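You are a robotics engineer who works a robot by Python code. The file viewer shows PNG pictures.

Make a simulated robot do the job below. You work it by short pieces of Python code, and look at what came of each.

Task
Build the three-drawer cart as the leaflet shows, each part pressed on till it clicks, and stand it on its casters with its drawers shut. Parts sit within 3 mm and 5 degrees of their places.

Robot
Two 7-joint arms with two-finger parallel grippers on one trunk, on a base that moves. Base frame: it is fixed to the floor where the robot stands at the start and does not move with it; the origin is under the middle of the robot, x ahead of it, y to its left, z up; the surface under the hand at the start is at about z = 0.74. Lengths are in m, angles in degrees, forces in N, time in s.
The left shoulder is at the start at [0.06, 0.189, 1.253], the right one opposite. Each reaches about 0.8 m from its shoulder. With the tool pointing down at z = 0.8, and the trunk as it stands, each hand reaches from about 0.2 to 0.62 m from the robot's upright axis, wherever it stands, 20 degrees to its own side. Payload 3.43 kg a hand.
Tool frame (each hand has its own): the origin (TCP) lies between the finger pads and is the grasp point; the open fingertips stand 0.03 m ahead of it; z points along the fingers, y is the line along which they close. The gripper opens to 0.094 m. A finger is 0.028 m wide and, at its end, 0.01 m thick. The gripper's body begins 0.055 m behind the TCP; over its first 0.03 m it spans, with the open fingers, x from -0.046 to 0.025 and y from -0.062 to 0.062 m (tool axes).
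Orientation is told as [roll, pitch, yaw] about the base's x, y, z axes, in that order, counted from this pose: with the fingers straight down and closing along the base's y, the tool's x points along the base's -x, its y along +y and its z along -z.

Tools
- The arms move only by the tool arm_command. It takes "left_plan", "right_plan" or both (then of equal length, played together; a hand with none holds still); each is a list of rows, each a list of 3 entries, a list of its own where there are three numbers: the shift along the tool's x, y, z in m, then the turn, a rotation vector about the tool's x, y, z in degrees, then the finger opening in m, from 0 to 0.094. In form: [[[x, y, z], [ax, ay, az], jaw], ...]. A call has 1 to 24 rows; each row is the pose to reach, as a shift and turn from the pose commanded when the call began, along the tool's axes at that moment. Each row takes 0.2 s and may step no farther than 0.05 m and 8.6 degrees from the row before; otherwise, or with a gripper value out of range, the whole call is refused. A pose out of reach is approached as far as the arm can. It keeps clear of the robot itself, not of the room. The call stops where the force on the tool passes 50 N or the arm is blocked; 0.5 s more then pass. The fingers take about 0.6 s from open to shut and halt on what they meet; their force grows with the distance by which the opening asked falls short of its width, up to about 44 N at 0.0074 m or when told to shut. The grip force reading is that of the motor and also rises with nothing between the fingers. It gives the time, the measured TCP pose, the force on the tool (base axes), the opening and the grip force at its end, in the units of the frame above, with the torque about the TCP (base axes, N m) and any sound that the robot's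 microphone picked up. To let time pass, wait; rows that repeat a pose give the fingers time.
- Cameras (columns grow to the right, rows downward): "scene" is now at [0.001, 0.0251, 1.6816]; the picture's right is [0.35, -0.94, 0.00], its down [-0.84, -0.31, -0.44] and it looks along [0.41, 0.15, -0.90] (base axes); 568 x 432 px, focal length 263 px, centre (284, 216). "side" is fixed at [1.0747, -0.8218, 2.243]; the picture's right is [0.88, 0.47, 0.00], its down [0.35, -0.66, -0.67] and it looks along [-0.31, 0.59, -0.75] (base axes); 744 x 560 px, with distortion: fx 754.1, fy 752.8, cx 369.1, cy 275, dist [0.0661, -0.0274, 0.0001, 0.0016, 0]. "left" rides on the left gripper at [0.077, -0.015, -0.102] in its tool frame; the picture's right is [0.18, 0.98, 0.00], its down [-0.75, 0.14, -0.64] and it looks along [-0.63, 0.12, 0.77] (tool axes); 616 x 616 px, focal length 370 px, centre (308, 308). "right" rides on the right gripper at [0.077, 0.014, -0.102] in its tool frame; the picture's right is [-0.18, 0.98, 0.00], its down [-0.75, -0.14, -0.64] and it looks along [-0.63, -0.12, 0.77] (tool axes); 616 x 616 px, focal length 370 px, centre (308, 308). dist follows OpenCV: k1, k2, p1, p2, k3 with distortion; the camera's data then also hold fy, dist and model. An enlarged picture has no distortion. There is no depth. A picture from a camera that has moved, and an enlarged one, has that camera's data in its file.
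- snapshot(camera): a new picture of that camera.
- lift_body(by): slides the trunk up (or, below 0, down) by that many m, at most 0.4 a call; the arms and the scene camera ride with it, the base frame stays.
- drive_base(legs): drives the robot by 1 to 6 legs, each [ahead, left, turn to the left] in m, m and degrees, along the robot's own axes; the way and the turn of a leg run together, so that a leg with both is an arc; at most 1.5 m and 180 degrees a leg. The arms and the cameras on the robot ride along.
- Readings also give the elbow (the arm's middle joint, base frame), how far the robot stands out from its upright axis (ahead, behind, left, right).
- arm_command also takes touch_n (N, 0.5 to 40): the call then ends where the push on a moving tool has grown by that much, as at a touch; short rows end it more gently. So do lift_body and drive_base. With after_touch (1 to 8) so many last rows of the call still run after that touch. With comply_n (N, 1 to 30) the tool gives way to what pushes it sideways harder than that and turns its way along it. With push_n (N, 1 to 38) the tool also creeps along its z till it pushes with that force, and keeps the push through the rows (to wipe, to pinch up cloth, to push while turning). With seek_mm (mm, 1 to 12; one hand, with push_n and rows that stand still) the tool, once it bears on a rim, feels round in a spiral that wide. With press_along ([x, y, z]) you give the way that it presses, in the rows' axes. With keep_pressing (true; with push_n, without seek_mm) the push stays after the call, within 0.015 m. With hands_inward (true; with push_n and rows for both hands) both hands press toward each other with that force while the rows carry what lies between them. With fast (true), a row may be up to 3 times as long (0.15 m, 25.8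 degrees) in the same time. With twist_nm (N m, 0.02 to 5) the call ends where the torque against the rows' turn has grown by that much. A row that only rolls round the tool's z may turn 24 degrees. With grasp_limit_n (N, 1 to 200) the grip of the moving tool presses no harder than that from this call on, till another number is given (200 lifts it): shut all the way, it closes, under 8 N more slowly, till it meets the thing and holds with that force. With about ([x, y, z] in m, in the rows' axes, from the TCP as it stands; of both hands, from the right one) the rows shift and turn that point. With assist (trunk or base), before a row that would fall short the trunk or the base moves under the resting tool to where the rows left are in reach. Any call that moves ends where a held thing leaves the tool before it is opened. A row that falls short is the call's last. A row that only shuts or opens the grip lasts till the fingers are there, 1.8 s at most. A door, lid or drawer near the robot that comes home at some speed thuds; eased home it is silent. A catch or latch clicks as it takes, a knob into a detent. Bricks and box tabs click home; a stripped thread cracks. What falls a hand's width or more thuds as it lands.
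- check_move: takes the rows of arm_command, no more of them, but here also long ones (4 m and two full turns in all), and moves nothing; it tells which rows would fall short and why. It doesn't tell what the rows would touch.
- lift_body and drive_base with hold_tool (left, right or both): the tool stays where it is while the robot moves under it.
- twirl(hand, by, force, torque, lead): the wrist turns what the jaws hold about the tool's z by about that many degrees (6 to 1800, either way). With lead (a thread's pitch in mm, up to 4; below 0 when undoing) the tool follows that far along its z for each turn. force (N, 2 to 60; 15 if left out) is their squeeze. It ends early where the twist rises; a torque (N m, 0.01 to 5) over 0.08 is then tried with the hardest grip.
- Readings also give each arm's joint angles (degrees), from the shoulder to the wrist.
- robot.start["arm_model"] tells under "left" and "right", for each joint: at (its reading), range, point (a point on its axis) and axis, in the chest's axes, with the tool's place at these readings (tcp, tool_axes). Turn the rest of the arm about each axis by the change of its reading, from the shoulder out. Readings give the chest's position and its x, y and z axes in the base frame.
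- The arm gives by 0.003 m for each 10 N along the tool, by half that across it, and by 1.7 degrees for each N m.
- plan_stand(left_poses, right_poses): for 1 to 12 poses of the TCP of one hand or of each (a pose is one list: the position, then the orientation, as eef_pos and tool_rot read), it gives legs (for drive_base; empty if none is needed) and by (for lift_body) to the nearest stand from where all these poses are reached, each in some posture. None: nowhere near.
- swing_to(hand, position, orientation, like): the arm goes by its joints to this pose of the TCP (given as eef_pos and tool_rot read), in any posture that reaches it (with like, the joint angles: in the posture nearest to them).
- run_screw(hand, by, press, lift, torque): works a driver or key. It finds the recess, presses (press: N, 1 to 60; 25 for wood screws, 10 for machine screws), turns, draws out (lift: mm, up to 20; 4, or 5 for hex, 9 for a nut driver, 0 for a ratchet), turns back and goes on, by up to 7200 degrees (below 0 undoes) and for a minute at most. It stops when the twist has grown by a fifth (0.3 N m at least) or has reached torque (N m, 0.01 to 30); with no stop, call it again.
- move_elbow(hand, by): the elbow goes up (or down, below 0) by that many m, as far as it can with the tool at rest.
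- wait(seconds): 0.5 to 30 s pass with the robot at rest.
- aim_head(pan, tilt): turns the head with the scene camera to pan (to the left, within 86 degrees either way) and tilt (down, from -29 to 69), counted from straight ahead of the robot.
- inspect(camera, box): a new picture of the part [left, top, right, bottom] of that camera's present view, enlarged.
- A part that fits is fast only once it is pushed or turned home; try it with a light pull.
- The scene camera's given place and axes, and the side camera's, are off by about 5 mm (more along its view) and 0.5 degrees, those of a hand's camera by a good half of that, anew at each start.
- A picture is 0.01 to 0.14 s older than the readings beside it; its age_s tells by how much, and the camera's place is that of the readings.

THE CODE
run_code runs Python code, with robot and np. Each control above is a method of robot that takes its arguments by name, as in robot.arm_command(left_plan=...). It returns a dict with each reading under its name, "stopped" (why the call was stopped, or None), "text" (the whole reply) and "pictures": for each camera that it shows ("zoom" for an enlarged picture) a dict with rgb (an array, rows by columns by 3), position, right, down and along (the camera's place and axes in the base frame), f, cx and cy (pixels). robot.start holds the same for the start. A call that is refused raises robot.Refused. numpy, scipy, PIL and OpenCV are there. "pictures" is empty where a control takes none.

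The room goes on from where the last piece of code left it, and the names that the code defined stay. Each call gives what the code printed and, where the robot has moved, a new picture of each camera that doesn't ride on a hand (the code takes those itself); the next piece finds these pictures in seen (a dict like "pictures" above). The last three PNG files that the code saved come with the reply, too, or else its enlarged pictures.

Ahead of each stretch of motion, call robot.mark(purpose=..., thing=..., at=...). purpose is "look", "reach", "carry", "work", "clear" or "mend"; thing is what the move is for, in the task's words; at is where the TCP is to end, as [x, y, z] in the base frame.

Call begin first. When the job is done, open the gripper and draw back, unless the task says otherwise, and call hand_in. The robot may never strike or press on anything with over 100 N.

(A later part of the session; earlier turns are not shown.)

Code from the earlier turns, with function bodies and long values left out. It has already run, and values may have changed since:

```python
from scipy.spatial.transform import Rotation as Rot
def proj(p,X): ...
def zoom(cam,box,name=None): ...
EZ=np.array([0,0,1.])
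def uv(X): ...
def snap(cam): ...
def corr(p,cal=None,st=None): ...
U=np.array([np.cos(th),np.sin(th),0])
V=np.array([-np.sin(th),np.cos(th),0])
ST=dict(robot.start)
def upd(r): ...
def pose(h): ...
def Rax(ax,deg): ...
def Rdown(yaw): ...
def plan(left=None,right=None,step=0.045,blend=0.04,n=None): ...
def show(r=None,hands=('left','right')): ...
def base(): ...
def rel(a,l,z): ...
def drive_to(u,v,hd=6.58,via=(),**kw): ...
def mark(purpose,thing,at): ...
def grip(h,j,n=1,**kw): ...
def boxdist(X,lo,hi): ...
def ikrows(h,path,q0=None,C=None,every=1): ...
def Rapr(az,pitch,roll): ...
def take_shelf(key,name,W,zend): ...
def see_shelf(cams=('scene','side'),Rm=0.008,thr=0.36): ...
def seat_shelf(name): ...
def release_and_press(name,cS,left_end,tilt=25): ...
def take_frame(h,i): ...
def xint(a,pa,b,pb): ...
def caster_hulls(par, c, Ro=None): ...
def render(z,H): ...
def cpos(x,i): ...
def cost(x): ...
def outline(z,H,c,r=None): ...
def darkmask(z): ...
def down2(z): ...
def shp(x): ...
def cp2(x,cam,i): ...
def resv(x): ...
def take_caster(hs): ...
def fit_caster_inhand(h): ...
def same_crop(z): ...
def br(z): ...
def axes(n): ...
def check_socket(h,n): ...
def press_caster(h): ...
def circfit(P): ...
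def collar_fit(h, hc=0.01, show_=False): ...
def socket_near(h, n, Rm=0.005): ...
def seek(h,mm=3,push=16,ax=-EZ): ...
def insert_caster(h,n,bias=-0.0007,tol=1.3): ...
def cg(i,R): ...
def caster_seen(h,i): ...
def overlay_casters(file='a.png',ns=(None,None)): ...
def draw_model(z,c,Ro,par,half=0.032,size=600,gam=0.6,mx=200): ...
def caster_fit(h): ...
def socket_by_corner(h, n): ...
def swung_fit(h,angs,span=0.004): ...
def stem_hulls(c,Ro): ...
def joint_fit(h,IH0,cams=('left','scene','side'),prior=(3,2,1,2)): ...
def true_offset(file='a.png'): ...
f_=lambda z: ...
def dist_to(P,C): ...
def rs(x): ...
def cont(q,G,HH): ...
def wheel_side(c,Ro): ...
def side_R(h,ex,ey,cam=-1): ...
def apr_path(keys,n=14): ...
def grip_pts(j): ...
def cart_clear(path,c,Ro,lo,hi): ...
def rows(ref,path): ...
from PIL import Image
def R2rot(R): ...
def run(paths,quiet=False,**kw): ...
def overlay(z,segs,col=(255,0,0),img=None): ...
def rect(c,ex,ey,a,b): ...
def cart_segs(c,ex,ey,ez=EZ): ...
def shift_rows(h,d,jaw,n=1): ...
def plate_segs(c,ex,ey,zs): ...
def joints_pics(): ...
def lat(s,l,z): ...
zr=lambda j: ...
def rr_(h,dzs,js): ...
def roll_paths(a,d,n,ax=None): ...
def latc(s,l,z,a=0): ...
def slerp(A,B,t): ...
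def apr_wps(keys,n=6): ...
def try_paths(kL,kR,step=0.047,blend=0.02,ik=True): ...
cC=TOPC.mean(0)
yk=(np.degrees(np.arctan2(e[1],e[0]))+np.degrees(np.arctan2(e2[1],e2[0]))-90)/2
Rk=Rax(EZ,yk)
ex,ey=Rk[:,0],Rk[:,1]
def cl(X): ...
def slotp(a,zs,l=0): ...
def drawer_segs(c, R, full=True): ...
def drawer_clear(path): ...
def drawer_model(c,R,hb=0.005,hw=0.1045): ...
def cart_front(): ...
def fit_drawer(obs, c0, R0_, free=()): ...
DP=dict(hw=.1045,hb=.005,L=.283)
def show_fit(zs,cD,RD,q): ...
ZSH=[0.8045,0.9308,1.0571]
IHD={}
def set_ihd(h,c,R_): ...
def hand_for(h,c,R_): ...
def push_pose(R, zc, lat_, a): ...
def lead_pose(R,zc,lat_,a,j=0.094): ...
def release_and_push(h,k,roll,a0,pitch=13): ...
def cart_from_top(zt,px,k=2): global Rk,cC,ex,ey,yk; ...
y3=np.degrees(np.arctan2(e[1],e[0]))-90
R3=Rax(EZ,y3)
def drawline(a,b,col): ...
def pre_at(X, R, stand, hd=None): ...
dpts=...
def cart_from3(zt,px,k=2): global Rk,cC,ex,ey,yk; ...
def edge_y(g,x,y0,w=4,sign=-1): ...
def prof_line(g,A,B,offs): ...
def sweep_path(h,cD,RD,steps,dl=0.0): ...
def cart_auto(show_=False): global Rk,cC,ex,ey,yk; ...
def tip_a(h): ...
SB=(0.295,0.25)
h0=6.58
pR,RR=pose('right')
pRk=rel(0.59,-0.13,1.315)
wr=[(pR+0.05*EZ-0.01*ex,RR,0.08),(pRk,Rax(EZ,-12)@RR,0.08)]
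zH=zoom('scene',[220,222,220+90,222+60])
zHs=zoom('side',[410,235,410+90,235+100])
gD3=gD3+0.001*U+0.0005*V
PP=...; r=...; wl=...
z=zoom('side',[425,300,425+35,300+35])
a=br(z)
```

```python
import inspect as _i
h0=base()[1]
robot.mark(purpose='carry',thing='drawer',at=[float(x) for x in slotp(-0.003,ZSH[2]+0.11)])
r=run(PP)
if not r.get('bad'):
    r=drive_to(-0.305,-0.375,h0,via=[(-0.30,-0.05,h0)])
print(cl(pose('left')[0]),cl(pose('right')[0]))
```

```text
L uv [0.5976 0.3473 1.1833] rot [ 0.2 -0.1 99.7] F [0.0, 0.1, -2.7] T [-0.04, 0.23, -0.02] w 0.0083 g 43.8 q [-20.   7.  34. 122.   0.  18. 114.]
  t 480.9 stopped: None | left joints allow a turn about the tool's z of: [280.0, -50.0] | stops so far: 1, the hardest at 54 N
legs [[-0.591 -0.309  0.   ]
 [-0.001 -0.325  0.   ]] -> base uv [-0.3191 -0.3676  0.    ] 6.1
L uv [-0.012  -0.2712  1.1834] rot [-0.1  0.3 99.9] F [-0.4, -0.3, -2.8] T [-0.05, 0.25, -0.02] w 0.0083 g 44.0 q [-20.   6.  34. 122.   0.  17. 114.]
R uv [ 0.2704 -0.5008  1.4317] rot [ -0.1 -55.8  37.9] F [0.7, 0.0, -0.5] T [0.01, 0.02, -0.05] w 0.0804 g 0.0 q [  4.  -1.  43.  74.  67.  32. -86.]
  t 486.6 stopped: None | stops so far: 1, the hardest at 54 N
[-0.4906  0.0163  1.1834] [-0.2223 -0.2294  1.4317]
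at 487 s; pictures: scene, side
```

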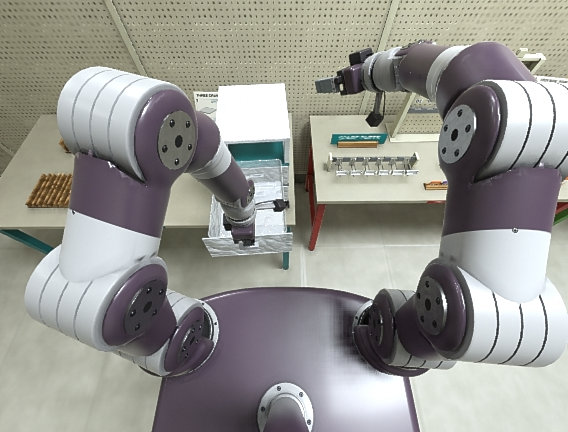

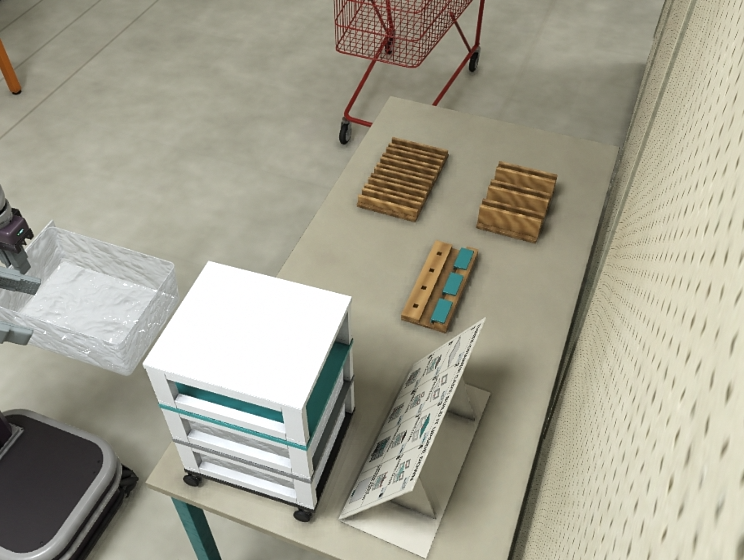

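```python
cart_auto()
p,R=pose('left'); RD=R@Rdown(90).T; cD=p.copy()
RD=Rax(RD[:,1],4.1)@RD
print(np.degrees(Rot.from_matrix(Rk.T@RD).as_rotvec()), IHD.get('left'))
if 'left' in IHD:
    d,Q=IHD['left']; cD2=p+R@d; RD2=R@Q; print(cl(cD2),np.degrees(Rot.from_matrix(Rk.T@RD2).as_rotvec()))
seen['side']['cam']='side'; seen['scene']['cam']='scene'
zs=zoom('side',[0,205,248,205+186]); zs['cam']='side'
zc_=zoom('scene',[165,120,165+189,120+144]); zc_['cam']='scene'
show_fit([('fs',zs,2),('fc',zc_,2)],cD,RD,DP)
print(zs['rgb'].shape,zc_['rgb'].shape)
```

```text
cart [ 0.479  -0.2585] 9.93 moved [0.2 0.1] res [ 0.   0.1  0.1 -0.1 -0.1  0.1  0.1  0.1  0.2 -0.3 -0.1 -0.1]
[-0.2987  4.0001 -0.0452] (array([-0.0013,  0.0021, -0.0014]), array([[ 0.0016,  1.    ,  0.0015],
       [ 0.9964, -0.0017,  0.0853],
       [ 0.0853,  0.0013, -0.9964]]))
[-0.493   0.0174  1.1848] [   7.8385   -0.3478 -179.7557]
(564, 744, 3) (432, 568, 3)
at 487 s; pictures: fs.png, fc.png
```

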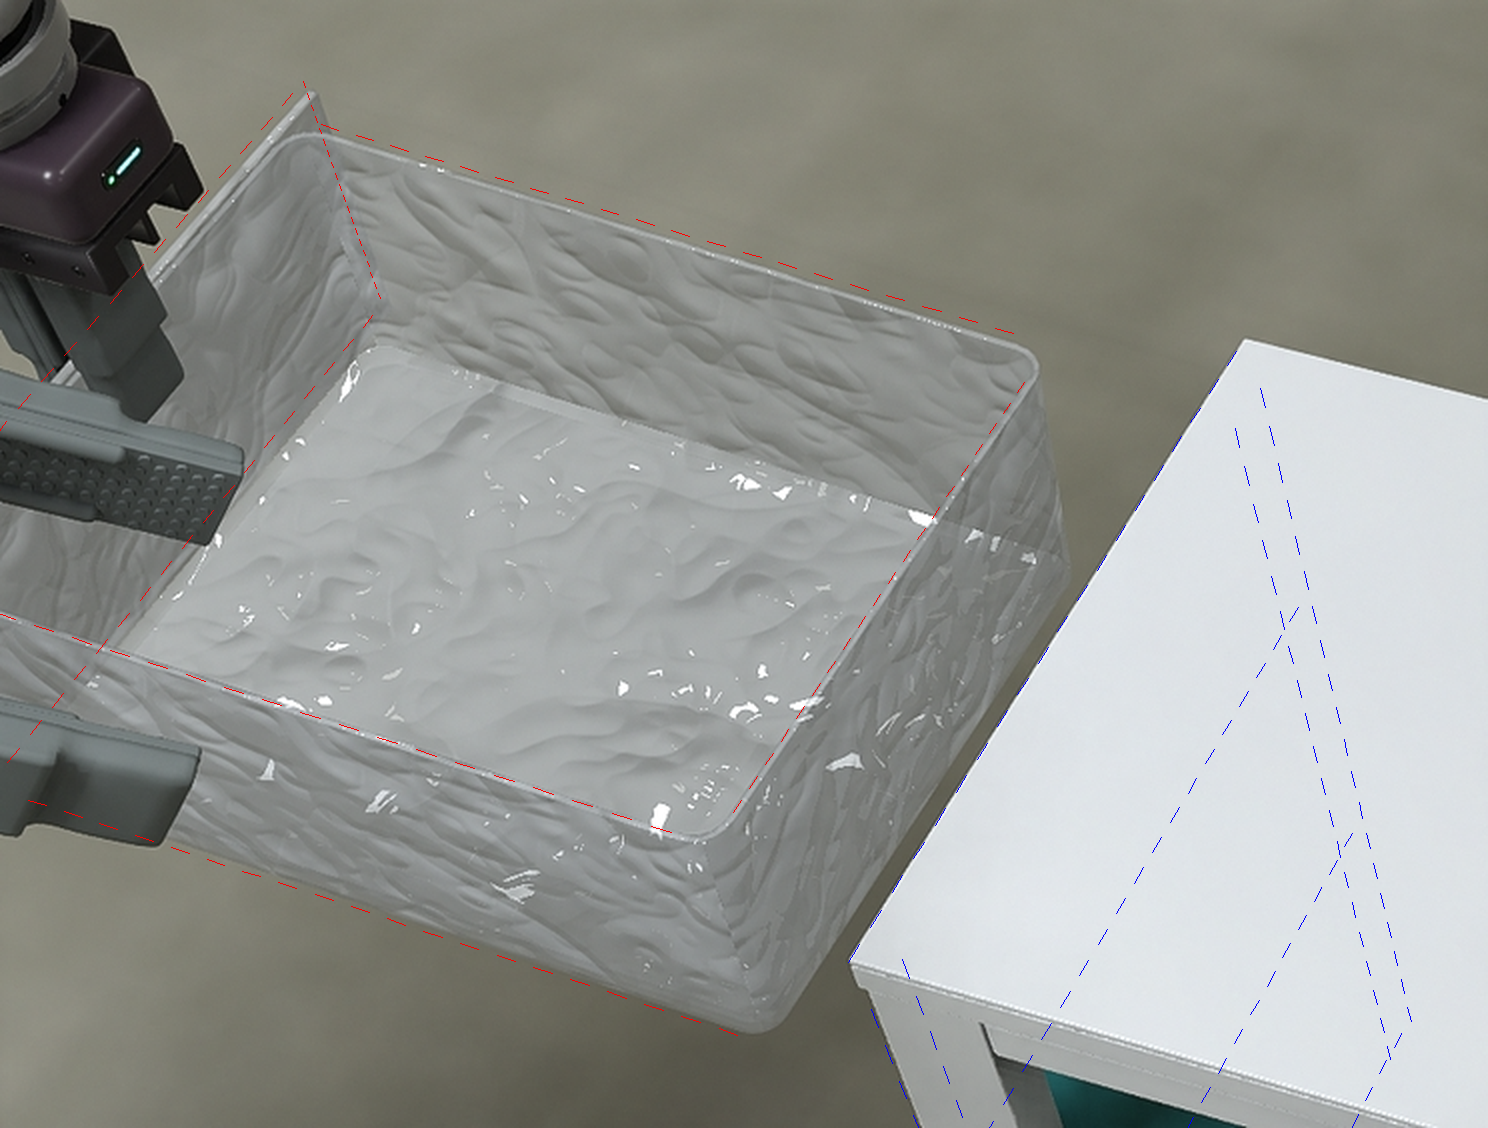

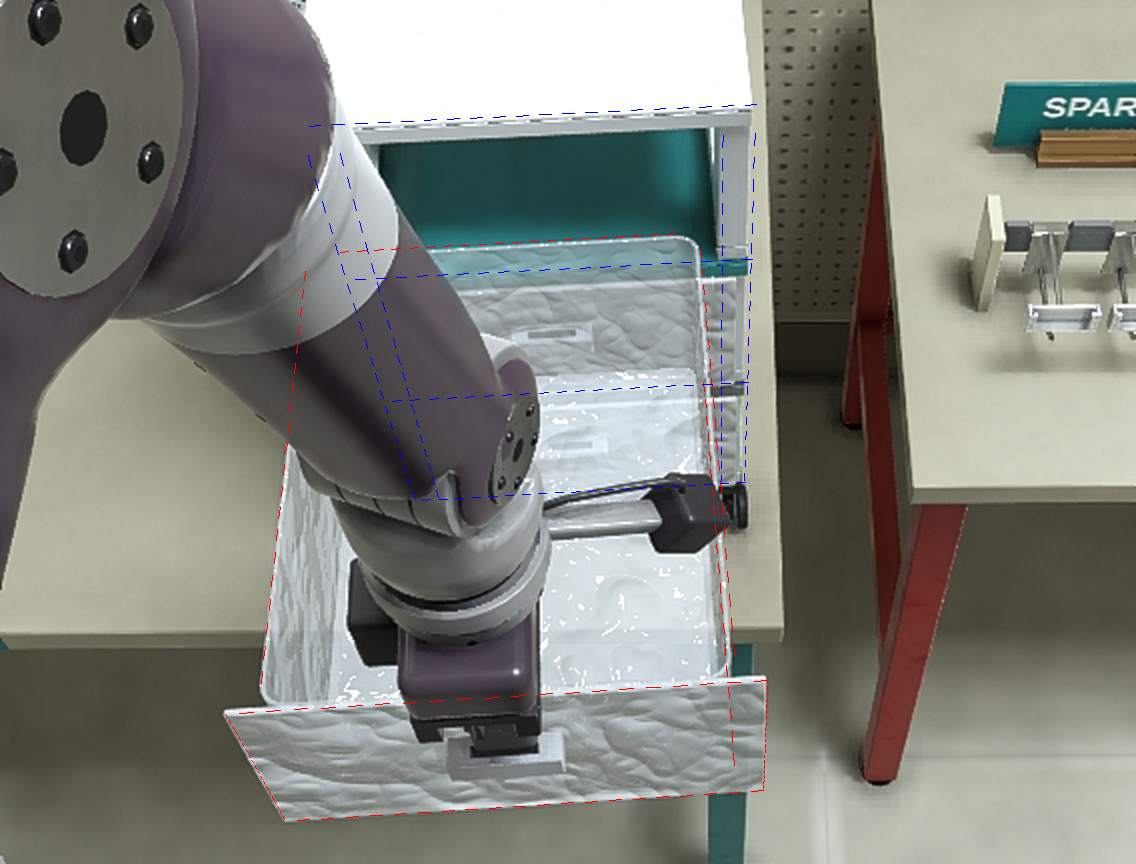

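```python
z1=zoom('side',[92,252,92+124,252+93]); z1['cam']='side'
z2=zoom('side',[20,205,20+124,205+93]); z2['cam']='side'
z3=zoom('scene',[212,128,212+94,128+72]); z3['cam']='scene'
for n,z in(('a',z1),('b',z2),('c',z3)):
    im=Image.fromarray(z['rgb']); im.resize((im.width*2,im.height*2),Image.LANCZOS).save(n+'.png')
```

```text
at 487 s; pictures: a.png, b.png, c.png
```

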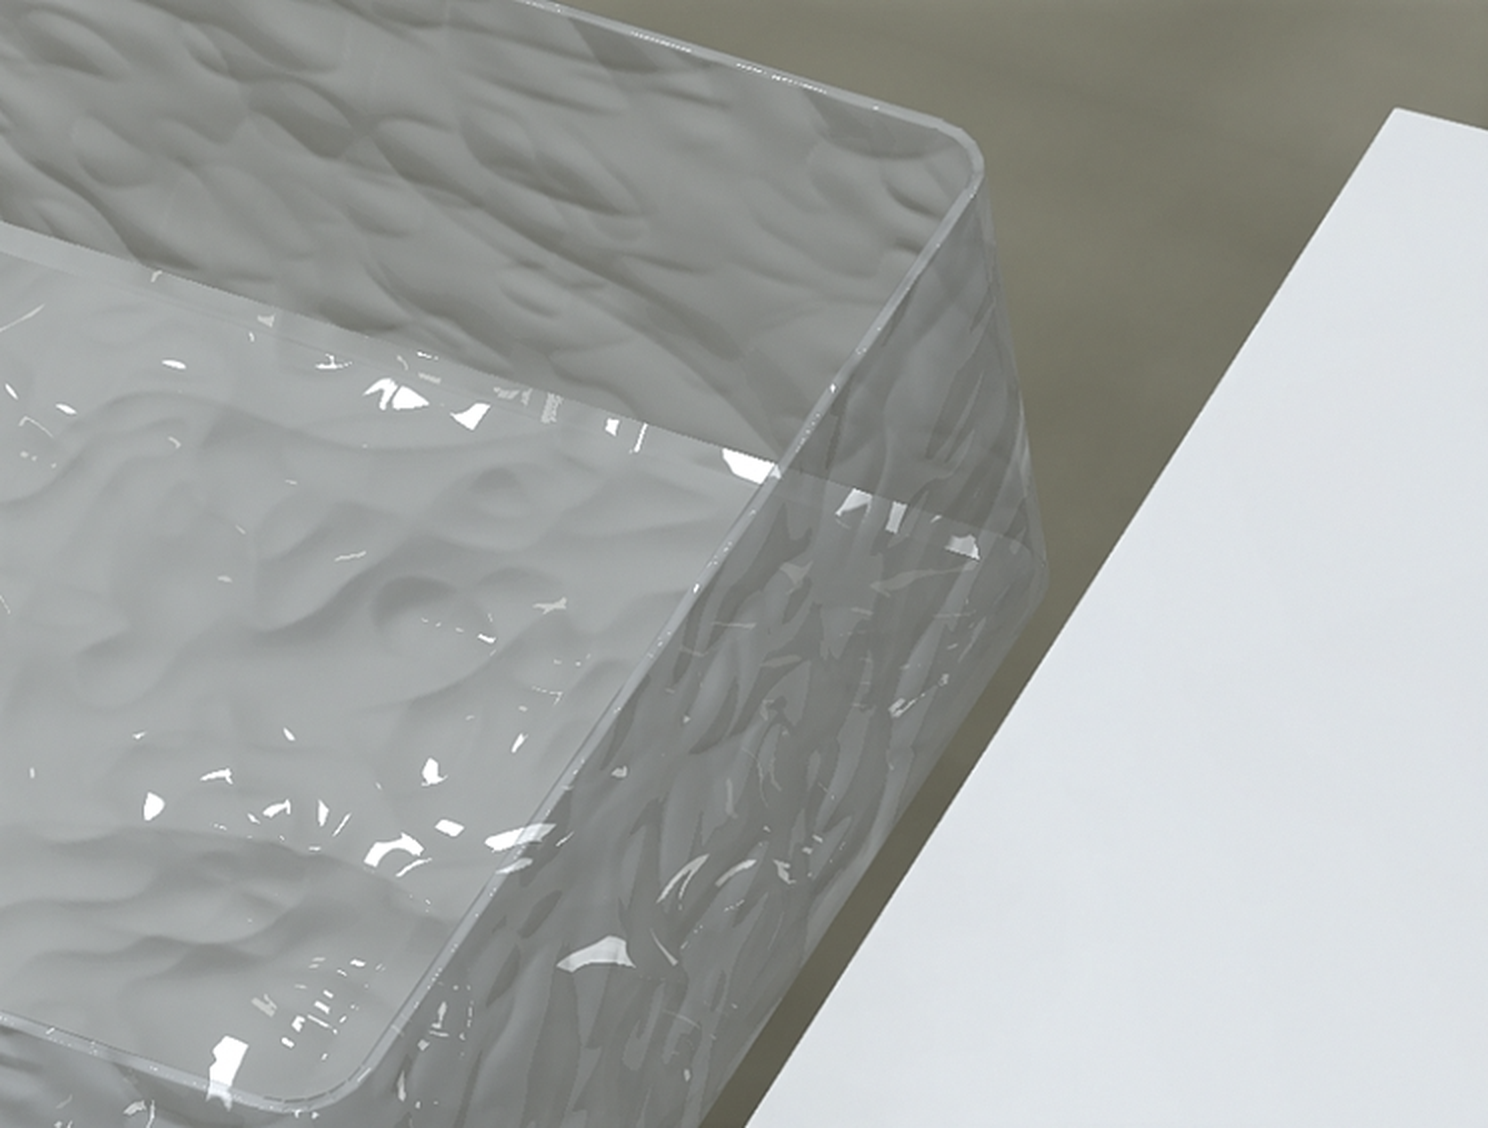

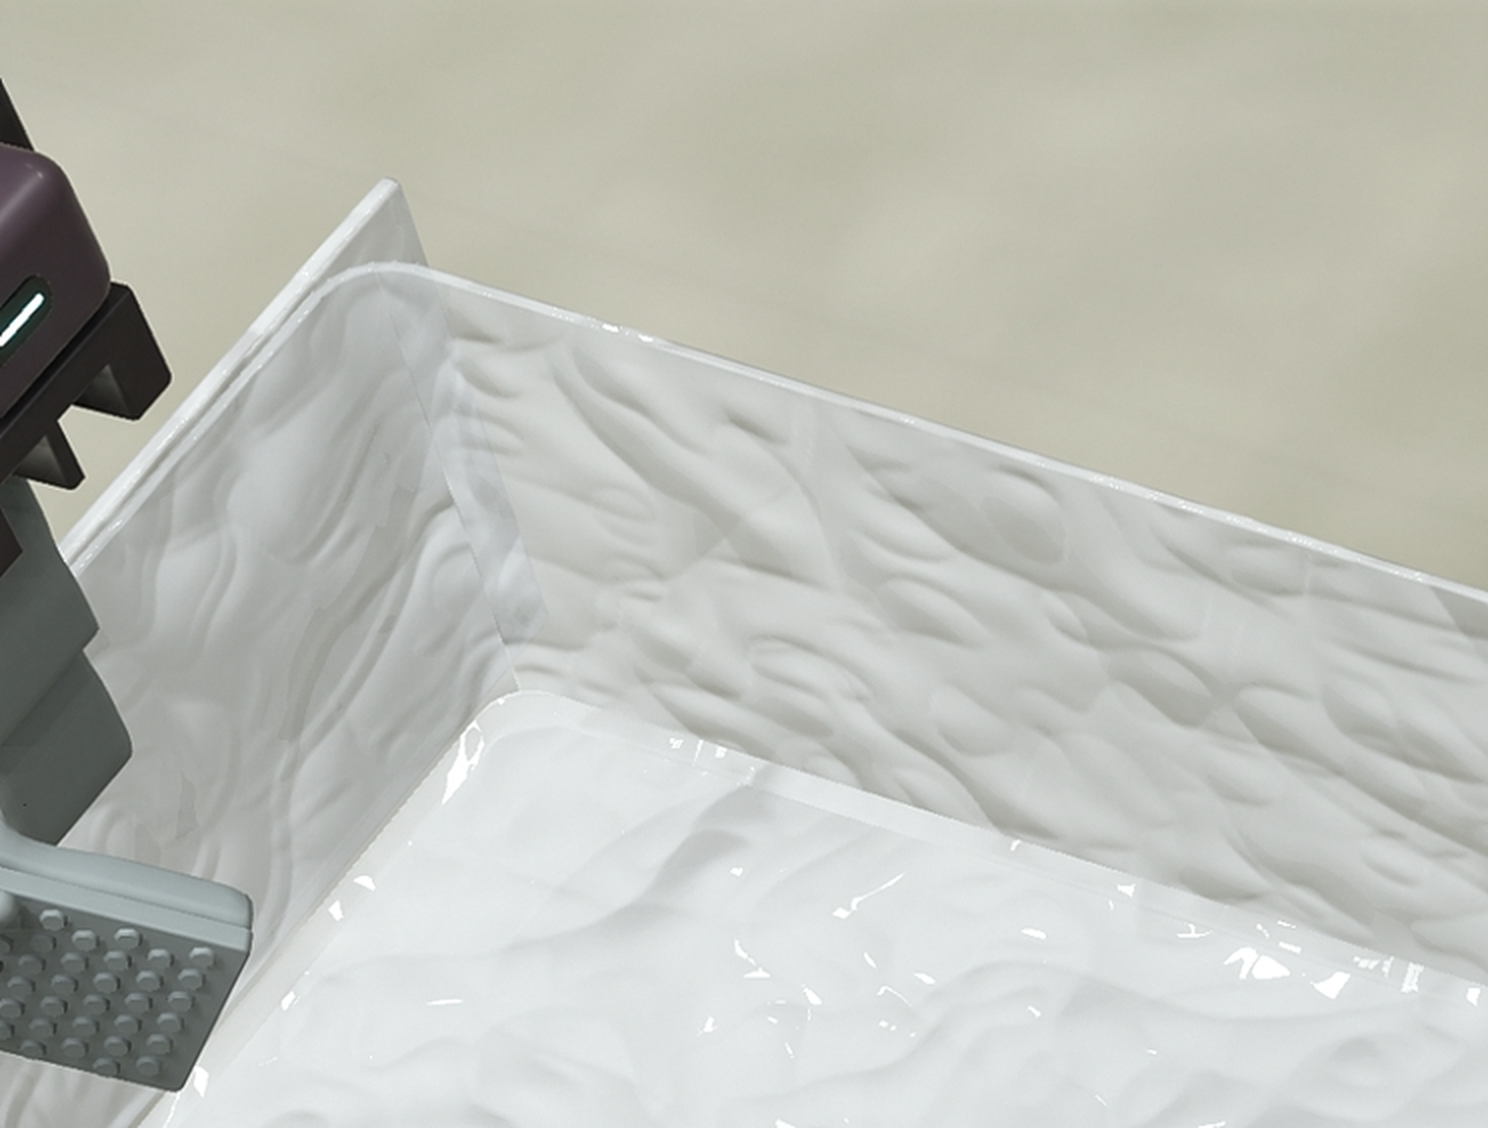

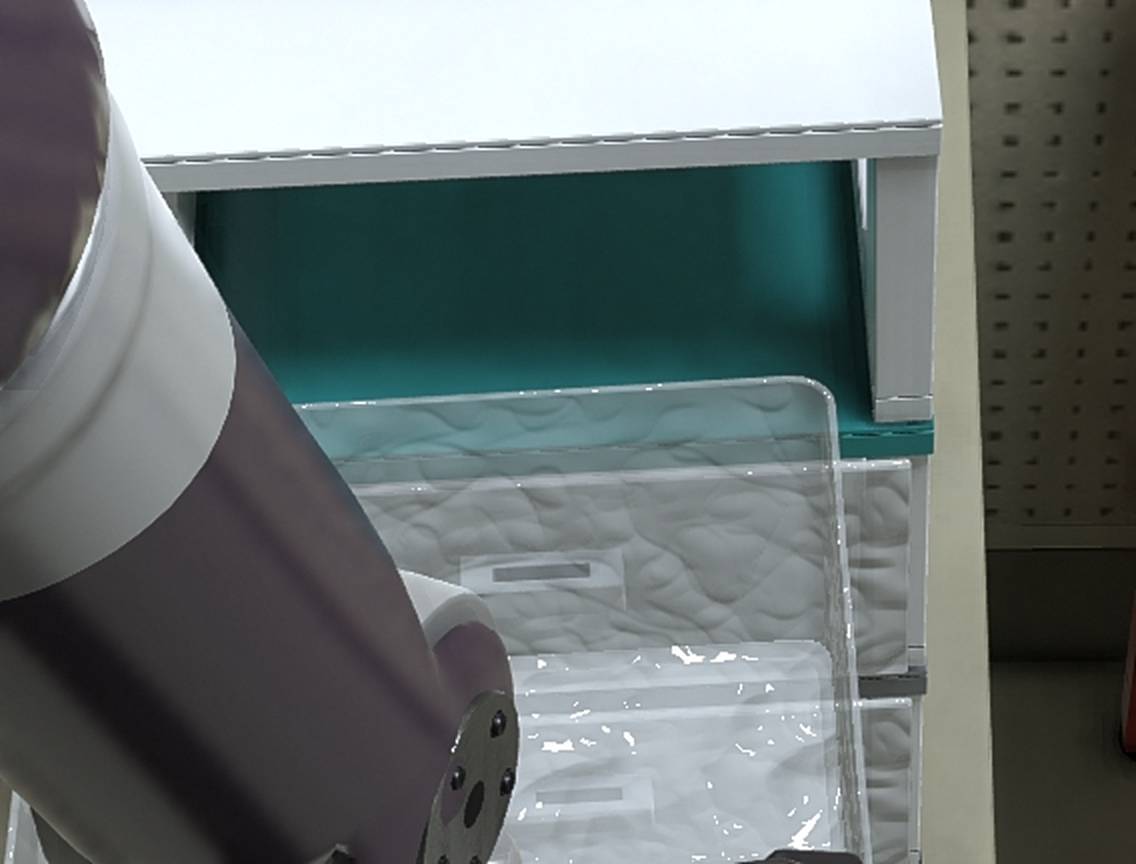

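```python
zc3=corr(z3)
A=proj(zc3,[cC-0.1443*ex-0.1244*ey+1.184*EZ, cC-0.1443*ex-0.1244*ey+ZSH[2]*EZ])*2
print(A, A-np.array([[942,120],[935,428]]))
o12=(A-np.array([[942,120],[935,428]])).mean(0); o6=o12/2
S6=lambda x,y:(x+o6[0],y+o6[1]); S12=lambda x,y:(x+o12[0],y+o12[1])
obs=[(z2,2,'TL',(385,176)),(z2,2,'wL',(500,286)),(z2,2,'wL',(1000,441)),(z2,2,'wL',(1450,578)),(z1,2,'wL',(880,100)),
(z1,2,'rear',(975,200)),(z1,2,'rear',(790,467)),(z1,2,'rear',(590,757)),(z1,2,'rear',(400,1035)),(z1,2,'wR',(20,1025)),(z1,2,'wR',(240,1102)),
(zs,2,'wR',(100,654)),
(z3,2,'rear',S12(320,403)),(z3,2,'rear',S12(760,377)),(z3,2,'wR',S12(838,440)),(z3,2,'wR',S12(858,680)),
(zc_,2,'TR',S6(767,678)),(zc_,2,'TL',S6(223,713)),(zc_,2,'BL',S6(285,821)),(zc_,2,'BR',S6(763,790)),(zc_,2,'wL',S6(261,680)),(zc_,2,'wL',S6(284,460)),(zc_,2,'wR',S6(730,650))]
cD,RD,q=fit_drawer(obs,cD,RD)
print(cl(pose('left')[0]))
```

```text
[[949.2177 112.4239]
 [940.0894 422.0667]] [[ 7.2177 -7.5761]
 [ 5.0894 -5.9333]]
res [ 0.1 -0.4  0.4  0.6  0.4  0.6 -0.2 -0.4 -0.4 -0.3 -0.5  0.2  1.8 -0.2 -0.1 -0.5 -0.4 -0.9  0.8  1.   0.5  0.8  0.5  0.   0.5  0.1 -0.7 -0.9]
front [-0.4888  0.0157  1.1827] roll,pitch(+=rear down),yaw [-0.83  4.17 -0.22] {'hw': 0.1047, 'hb': 0.002, 'L': 0.2764}
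rear bottom [-0.2211  0.013   1.0529]
[-0.4909  0.0161  1.1834]
at 487 s; pictures: none, as the robot has not moved
```

```python
set_ihd('left',cD,RD)
pL,RL=hand_for('left',slotp(-DP['L']-0.010,ZSH[2]+0.11+0.0022),Rk)
Rs=Rapr(yk+40,55,0)
print(Rs, pose('right')[1])
for a in (0.12,0.10,0.085):
    ps=slotp(a,1.2107+0.012,-0.085)
    PP=plan(left=[(pL-0.02*ex,RL,0.0),(pL,RL,0.0)],right=[(ps+0.07*EZ-0.01*ex,Rs,0.08),(ps,Rs,0.08)],step=0.04)
    c=robot.check_move(left_plan=rows(pose('left'),PP['left']),right_plan=rows(pose('right'),PP['right']))
    print(a,len(PP['left']),c['text'][:400])
print(np.round([cl(w[0]) for w in PP['right']],3))
```

```text
[[-0.3692 -0.7653  0.5273]
 [-0.439   0.6437  0.6269]
 [-0.8192  0.     -0.5736]] [[-0.4435 -0.6131  0.6537]
 [-0.3453  0.79    0.5067]
 [-0.8271 -0.001  -0.5621]]
0.12 11 right hand would fall short: row 9, 10, 11 (row 9: the arm is stretched; short by 0.015 m and 0.0 degrees; no clear posture reaches the last pose from here; it does with the base 0.1 m ahead and 0.0 to the left; with assist the robot looks for a place from which the rows are in reach)
0.1 11 every row is in reach
0.085 10 every row is in reach
[[-0.215 -0.222  1.425]
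 [-0.192 -0.201  1.404]
 [-0.168 -0.179  1.383]
 [-0.144 -0.156  1.361]
 [-0.12  -0.133  1.339]
 [-0.096 -0.11   1.317]
 [-0.076 -0.092  1.292]
 [-0.065 -0.085  1.258]
 [-0.061 -0.085  1.232]
 [-0.06  -0.085  1.223]]
at 487 s; pictures: scene, side
```

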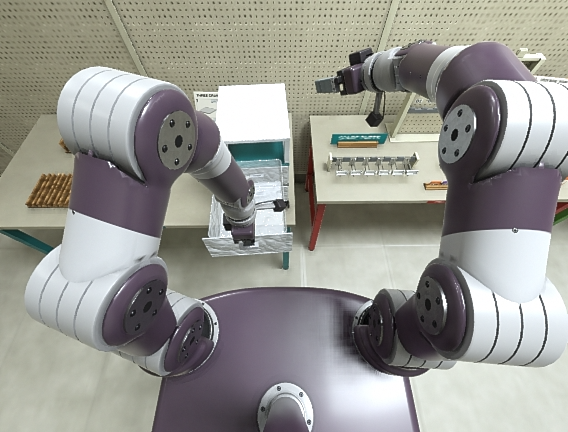

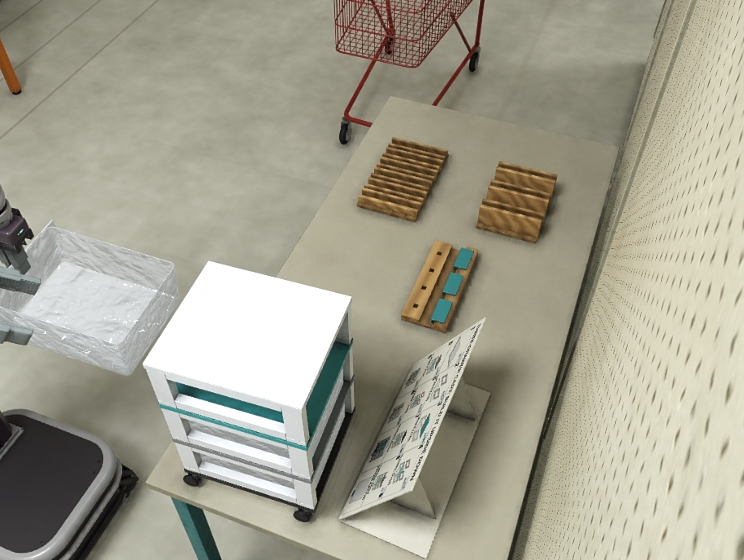

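```python
ps=slotp(0.095,1.2107+0.004,-0.085)
PP=plan(left=[(pL-0.02*ex,RL,0.0),(pL,RL,0.0)],right=[(ps+0.075*EZ-0.01*ex,Rs,0.08),(ps,Rs,0.08)],step=0.04)
robot.mark(purpose='carry',thing='drawer',at=[float(x) for x in pL])
r=run(PP)
if not r.get('bad'):
    robot.mark(purpose='work',thing='cart',at=[float(x) for x in ps-0.012*EZ])
    r=upd(robot.arm_command(right_plan=shift_rows('right',-0.012*EZ,0.08,4))); show(r,['left','right'])
cart_auto()
p,R=pose('left'); d,Q=IHD['left']; cD=p+R@d; RD=R@Q
zs=zoom('side',[40,215,40+248,215+186]); zs['cam']='side'
zc_=zoom('scene',[165,95,165+189,95+144]); zc_['cam']='scene'
z3=zoom('scene',[212,112,212+94,112+72]); z3['cam']='scene'
show_fit([('fs',zs,2),('fc',zc_,2)],cD,RD,DP)
im=Image.fromarray(z3['rgb']); im.resize((im.width*2,im.height*2),Image.LANCZOS).save('c.png')
```

```text
L uv [ 0.0458 -0.2873  1.1698] rot [ -4.3  -0.4 100. ] F [0.5, 0.1, -3.1] T [-0.04, 0.27, 0.01] w 0.0083 g 44.2 q [-20.  14.  34. 112.  -8.  17. 122.]
R uv [ 0.4337 -0.3494  1.215 ] rot [  0.2 -55.2  49.8] F [-0.1, 0.1, 0.8] T [-0.01, 0.03, -0.03] w 0.0804 g 0.0 q [-10.  74.  12.  24.  58.  33. -74.]
  t 489.3 stopped: None | left joints allow a turn about the tool's z of: [290.0, -50.0] | right joints allow a turn about the tool's z of: [250.0, -110.0] | stops so far: 1, the hardest at 54 N
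L uv [ 0.0448 -0.2868  1.1715] rot [ -4.3  -0.4 100. ] F [0.2, -0.6, -2.8] T [-0.01, 0.29, -0.01] w 0.0083 g 44.5 q [-20.  14.  34. 111.  -8.  17. 121.]
R uv [ 0.4367 -0.3478  1.2102] rot [  0.1 -56.   49.9] F [-0.2, 0.6, 11.8] T [0.21, -0.06, 0.07] w 0.0804 g 0.1 q [-10.  78.  10.  22.  58.  33. -74.]
  t 490.4 stopped: None | right joints allow a turn about the tool's z of: [250.0, -110.0] | stops so far: 1, the hardest at 54 N
cart [ 0.479  -0.2587] 9.94 moved [-0.  -0.2] res [ 0.2 -0.  -0.  -0.  -0.  -0.   0.1  0.2  0.2 -0.2 -0.2 -0.2]
at 490 s; pictures: scene, side, fs.png, fc.png, c.png
```

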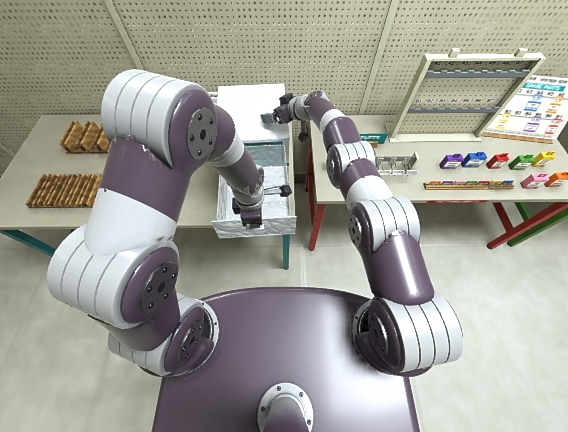

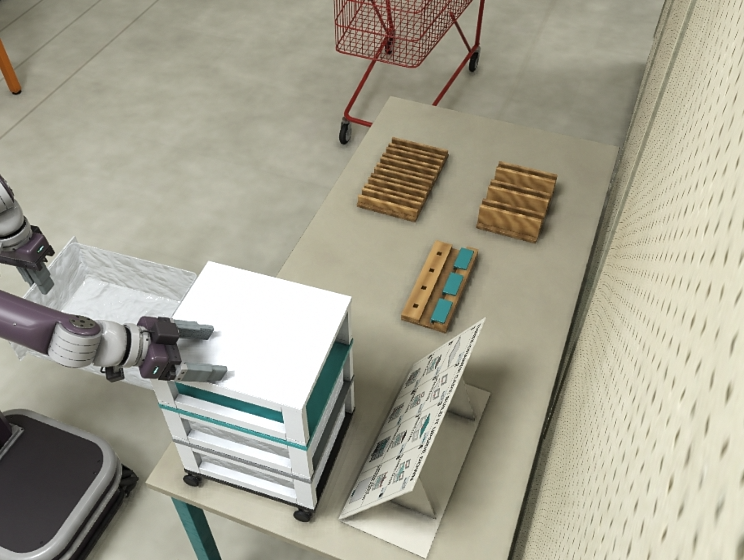

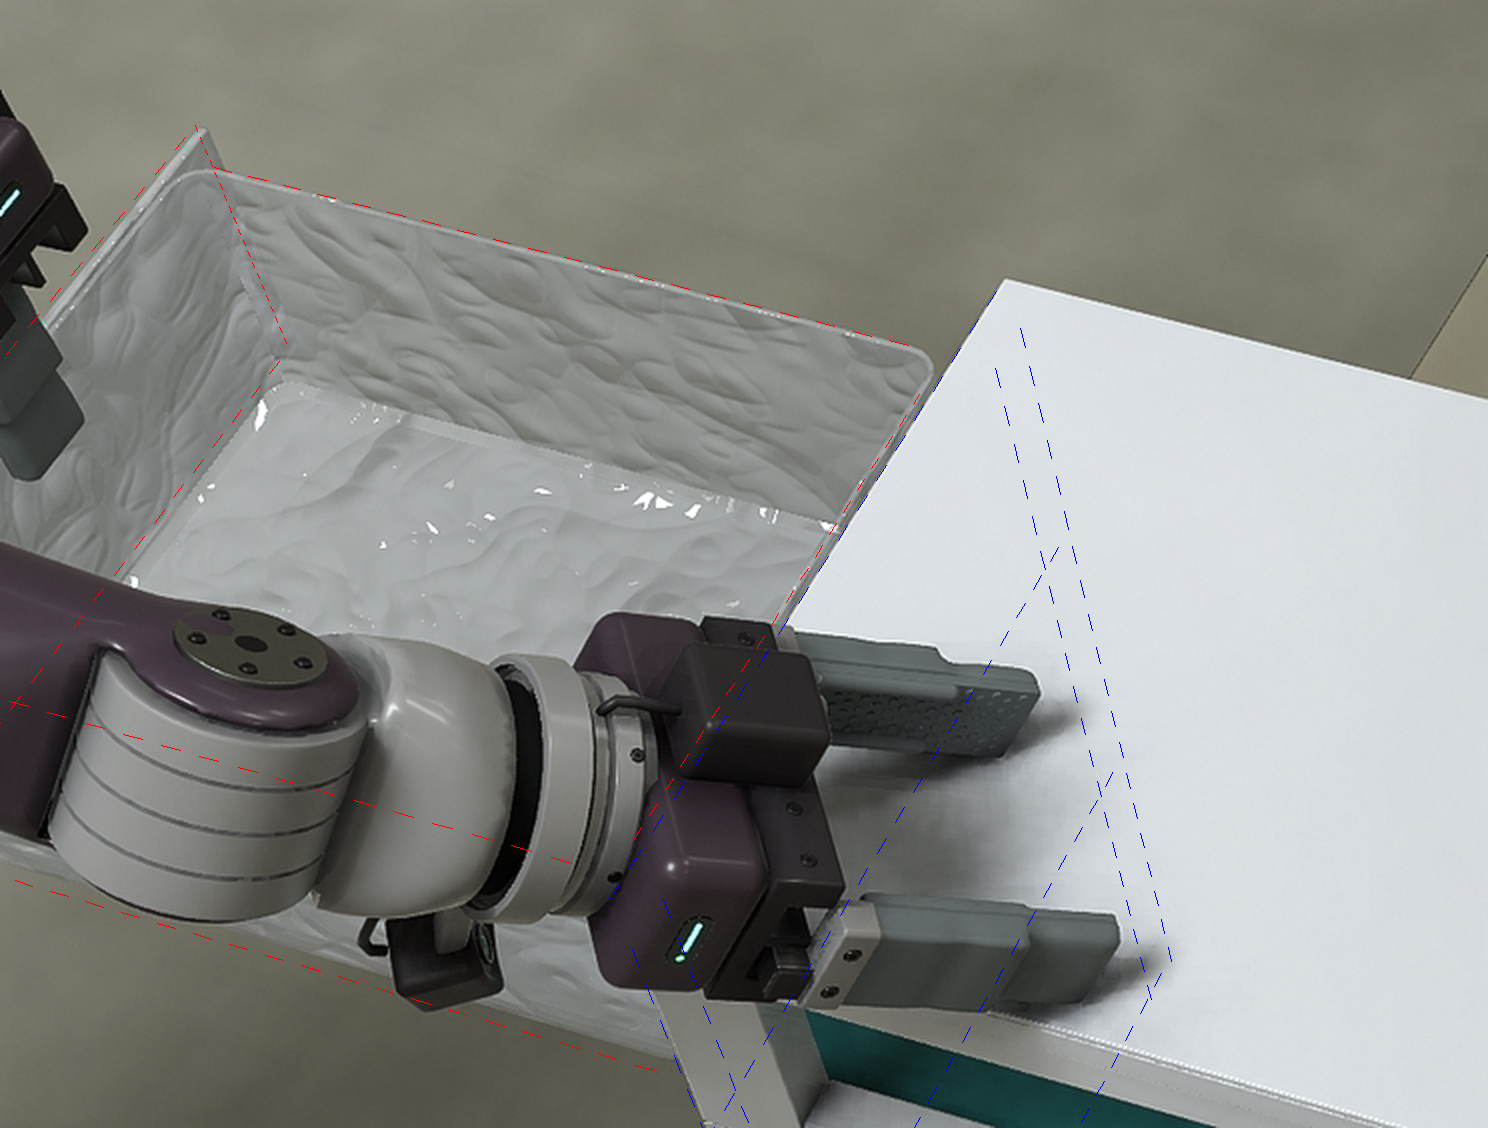

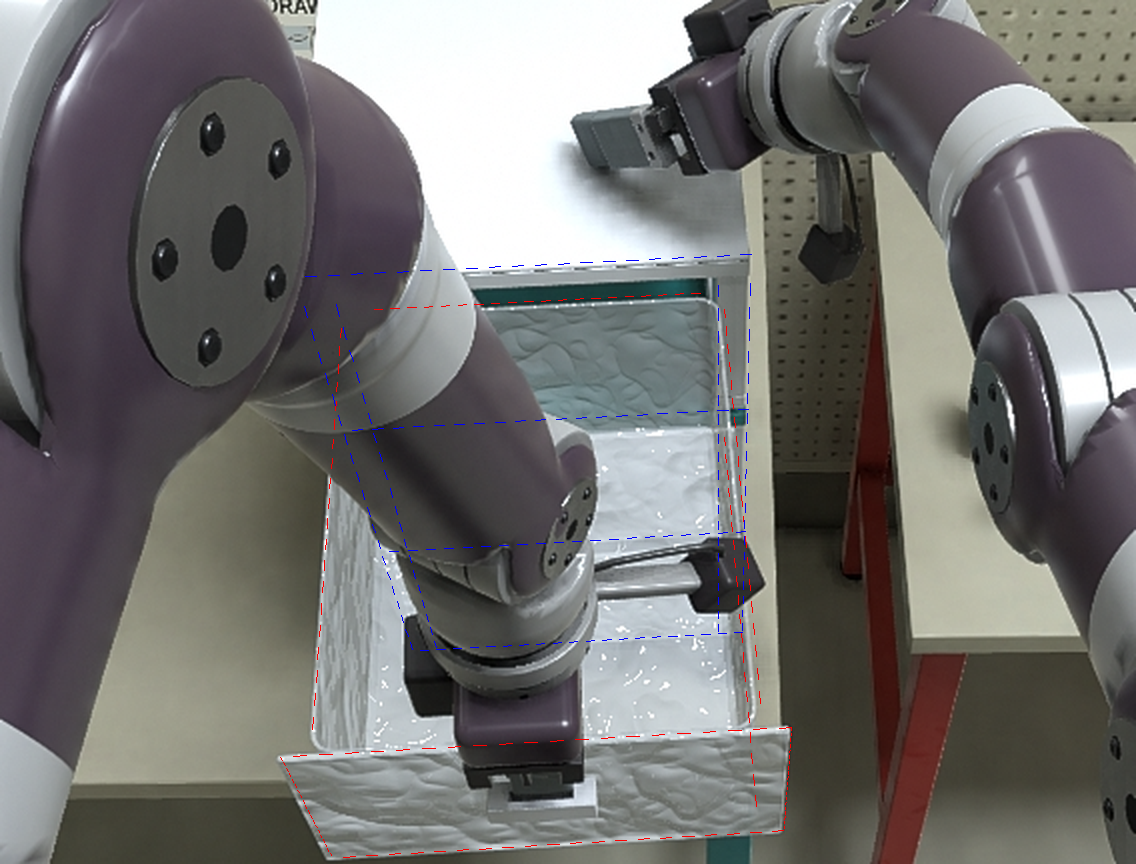

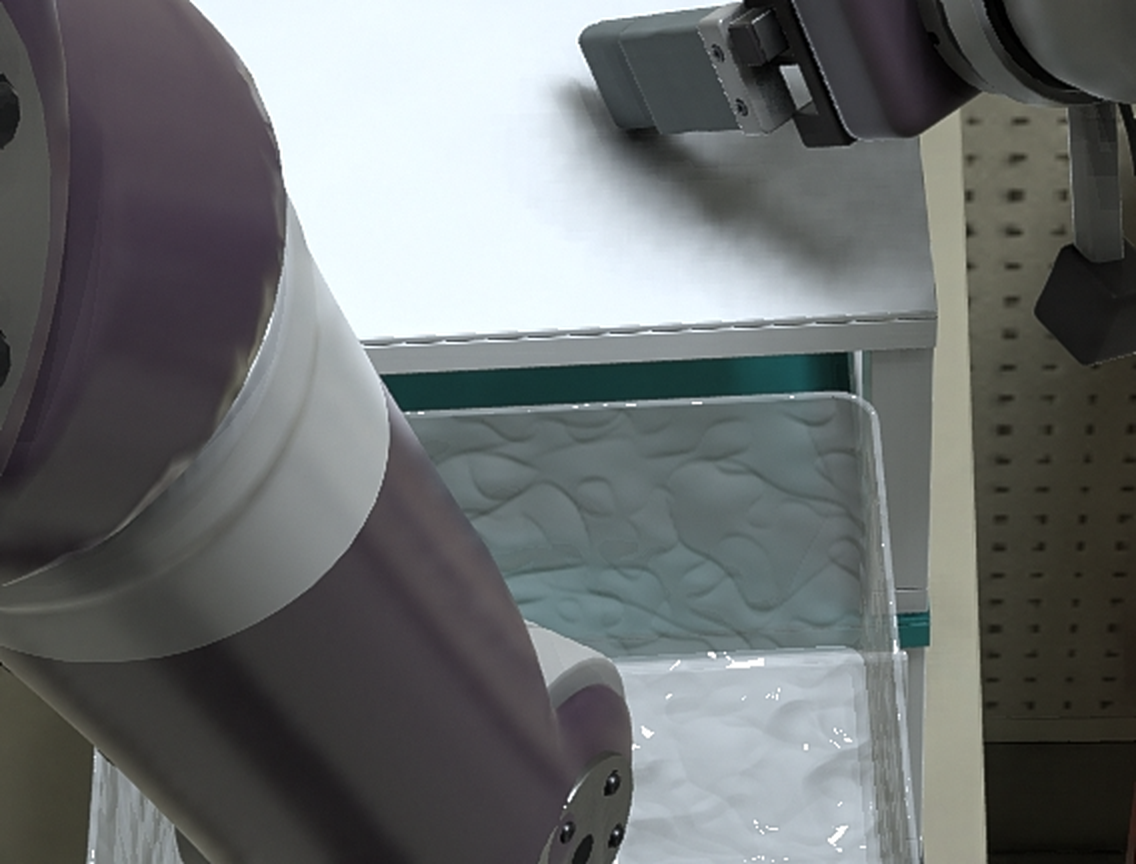

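```python
z1=zoom('side',[120,240,120+124,240+93]); z1['cam']='side'
z2=zoom('side',[40,222,40+124,222+93]); z2['cam']='side'
z4=zoom('scene',[205,185,205+94,185+72]); z4['cam']='scene'
for n,z in(('a',z1),('b',z2),('c',z4)):
    im=Image.fromarray(z['rgb']); im.resize((im.width*2,im.height*2),Image.LANCZOS).save(n+'.png')
print(cl(cD),np.degrees(Rot.from_matrix(Rk.T@RD).as_rotvec()))
```

```text
[-0.433  -0.0029  1.171 ] [-0.1216 -0.028  -0.1327]
at 490 s; pictures: a.png, b.png, c.png
```

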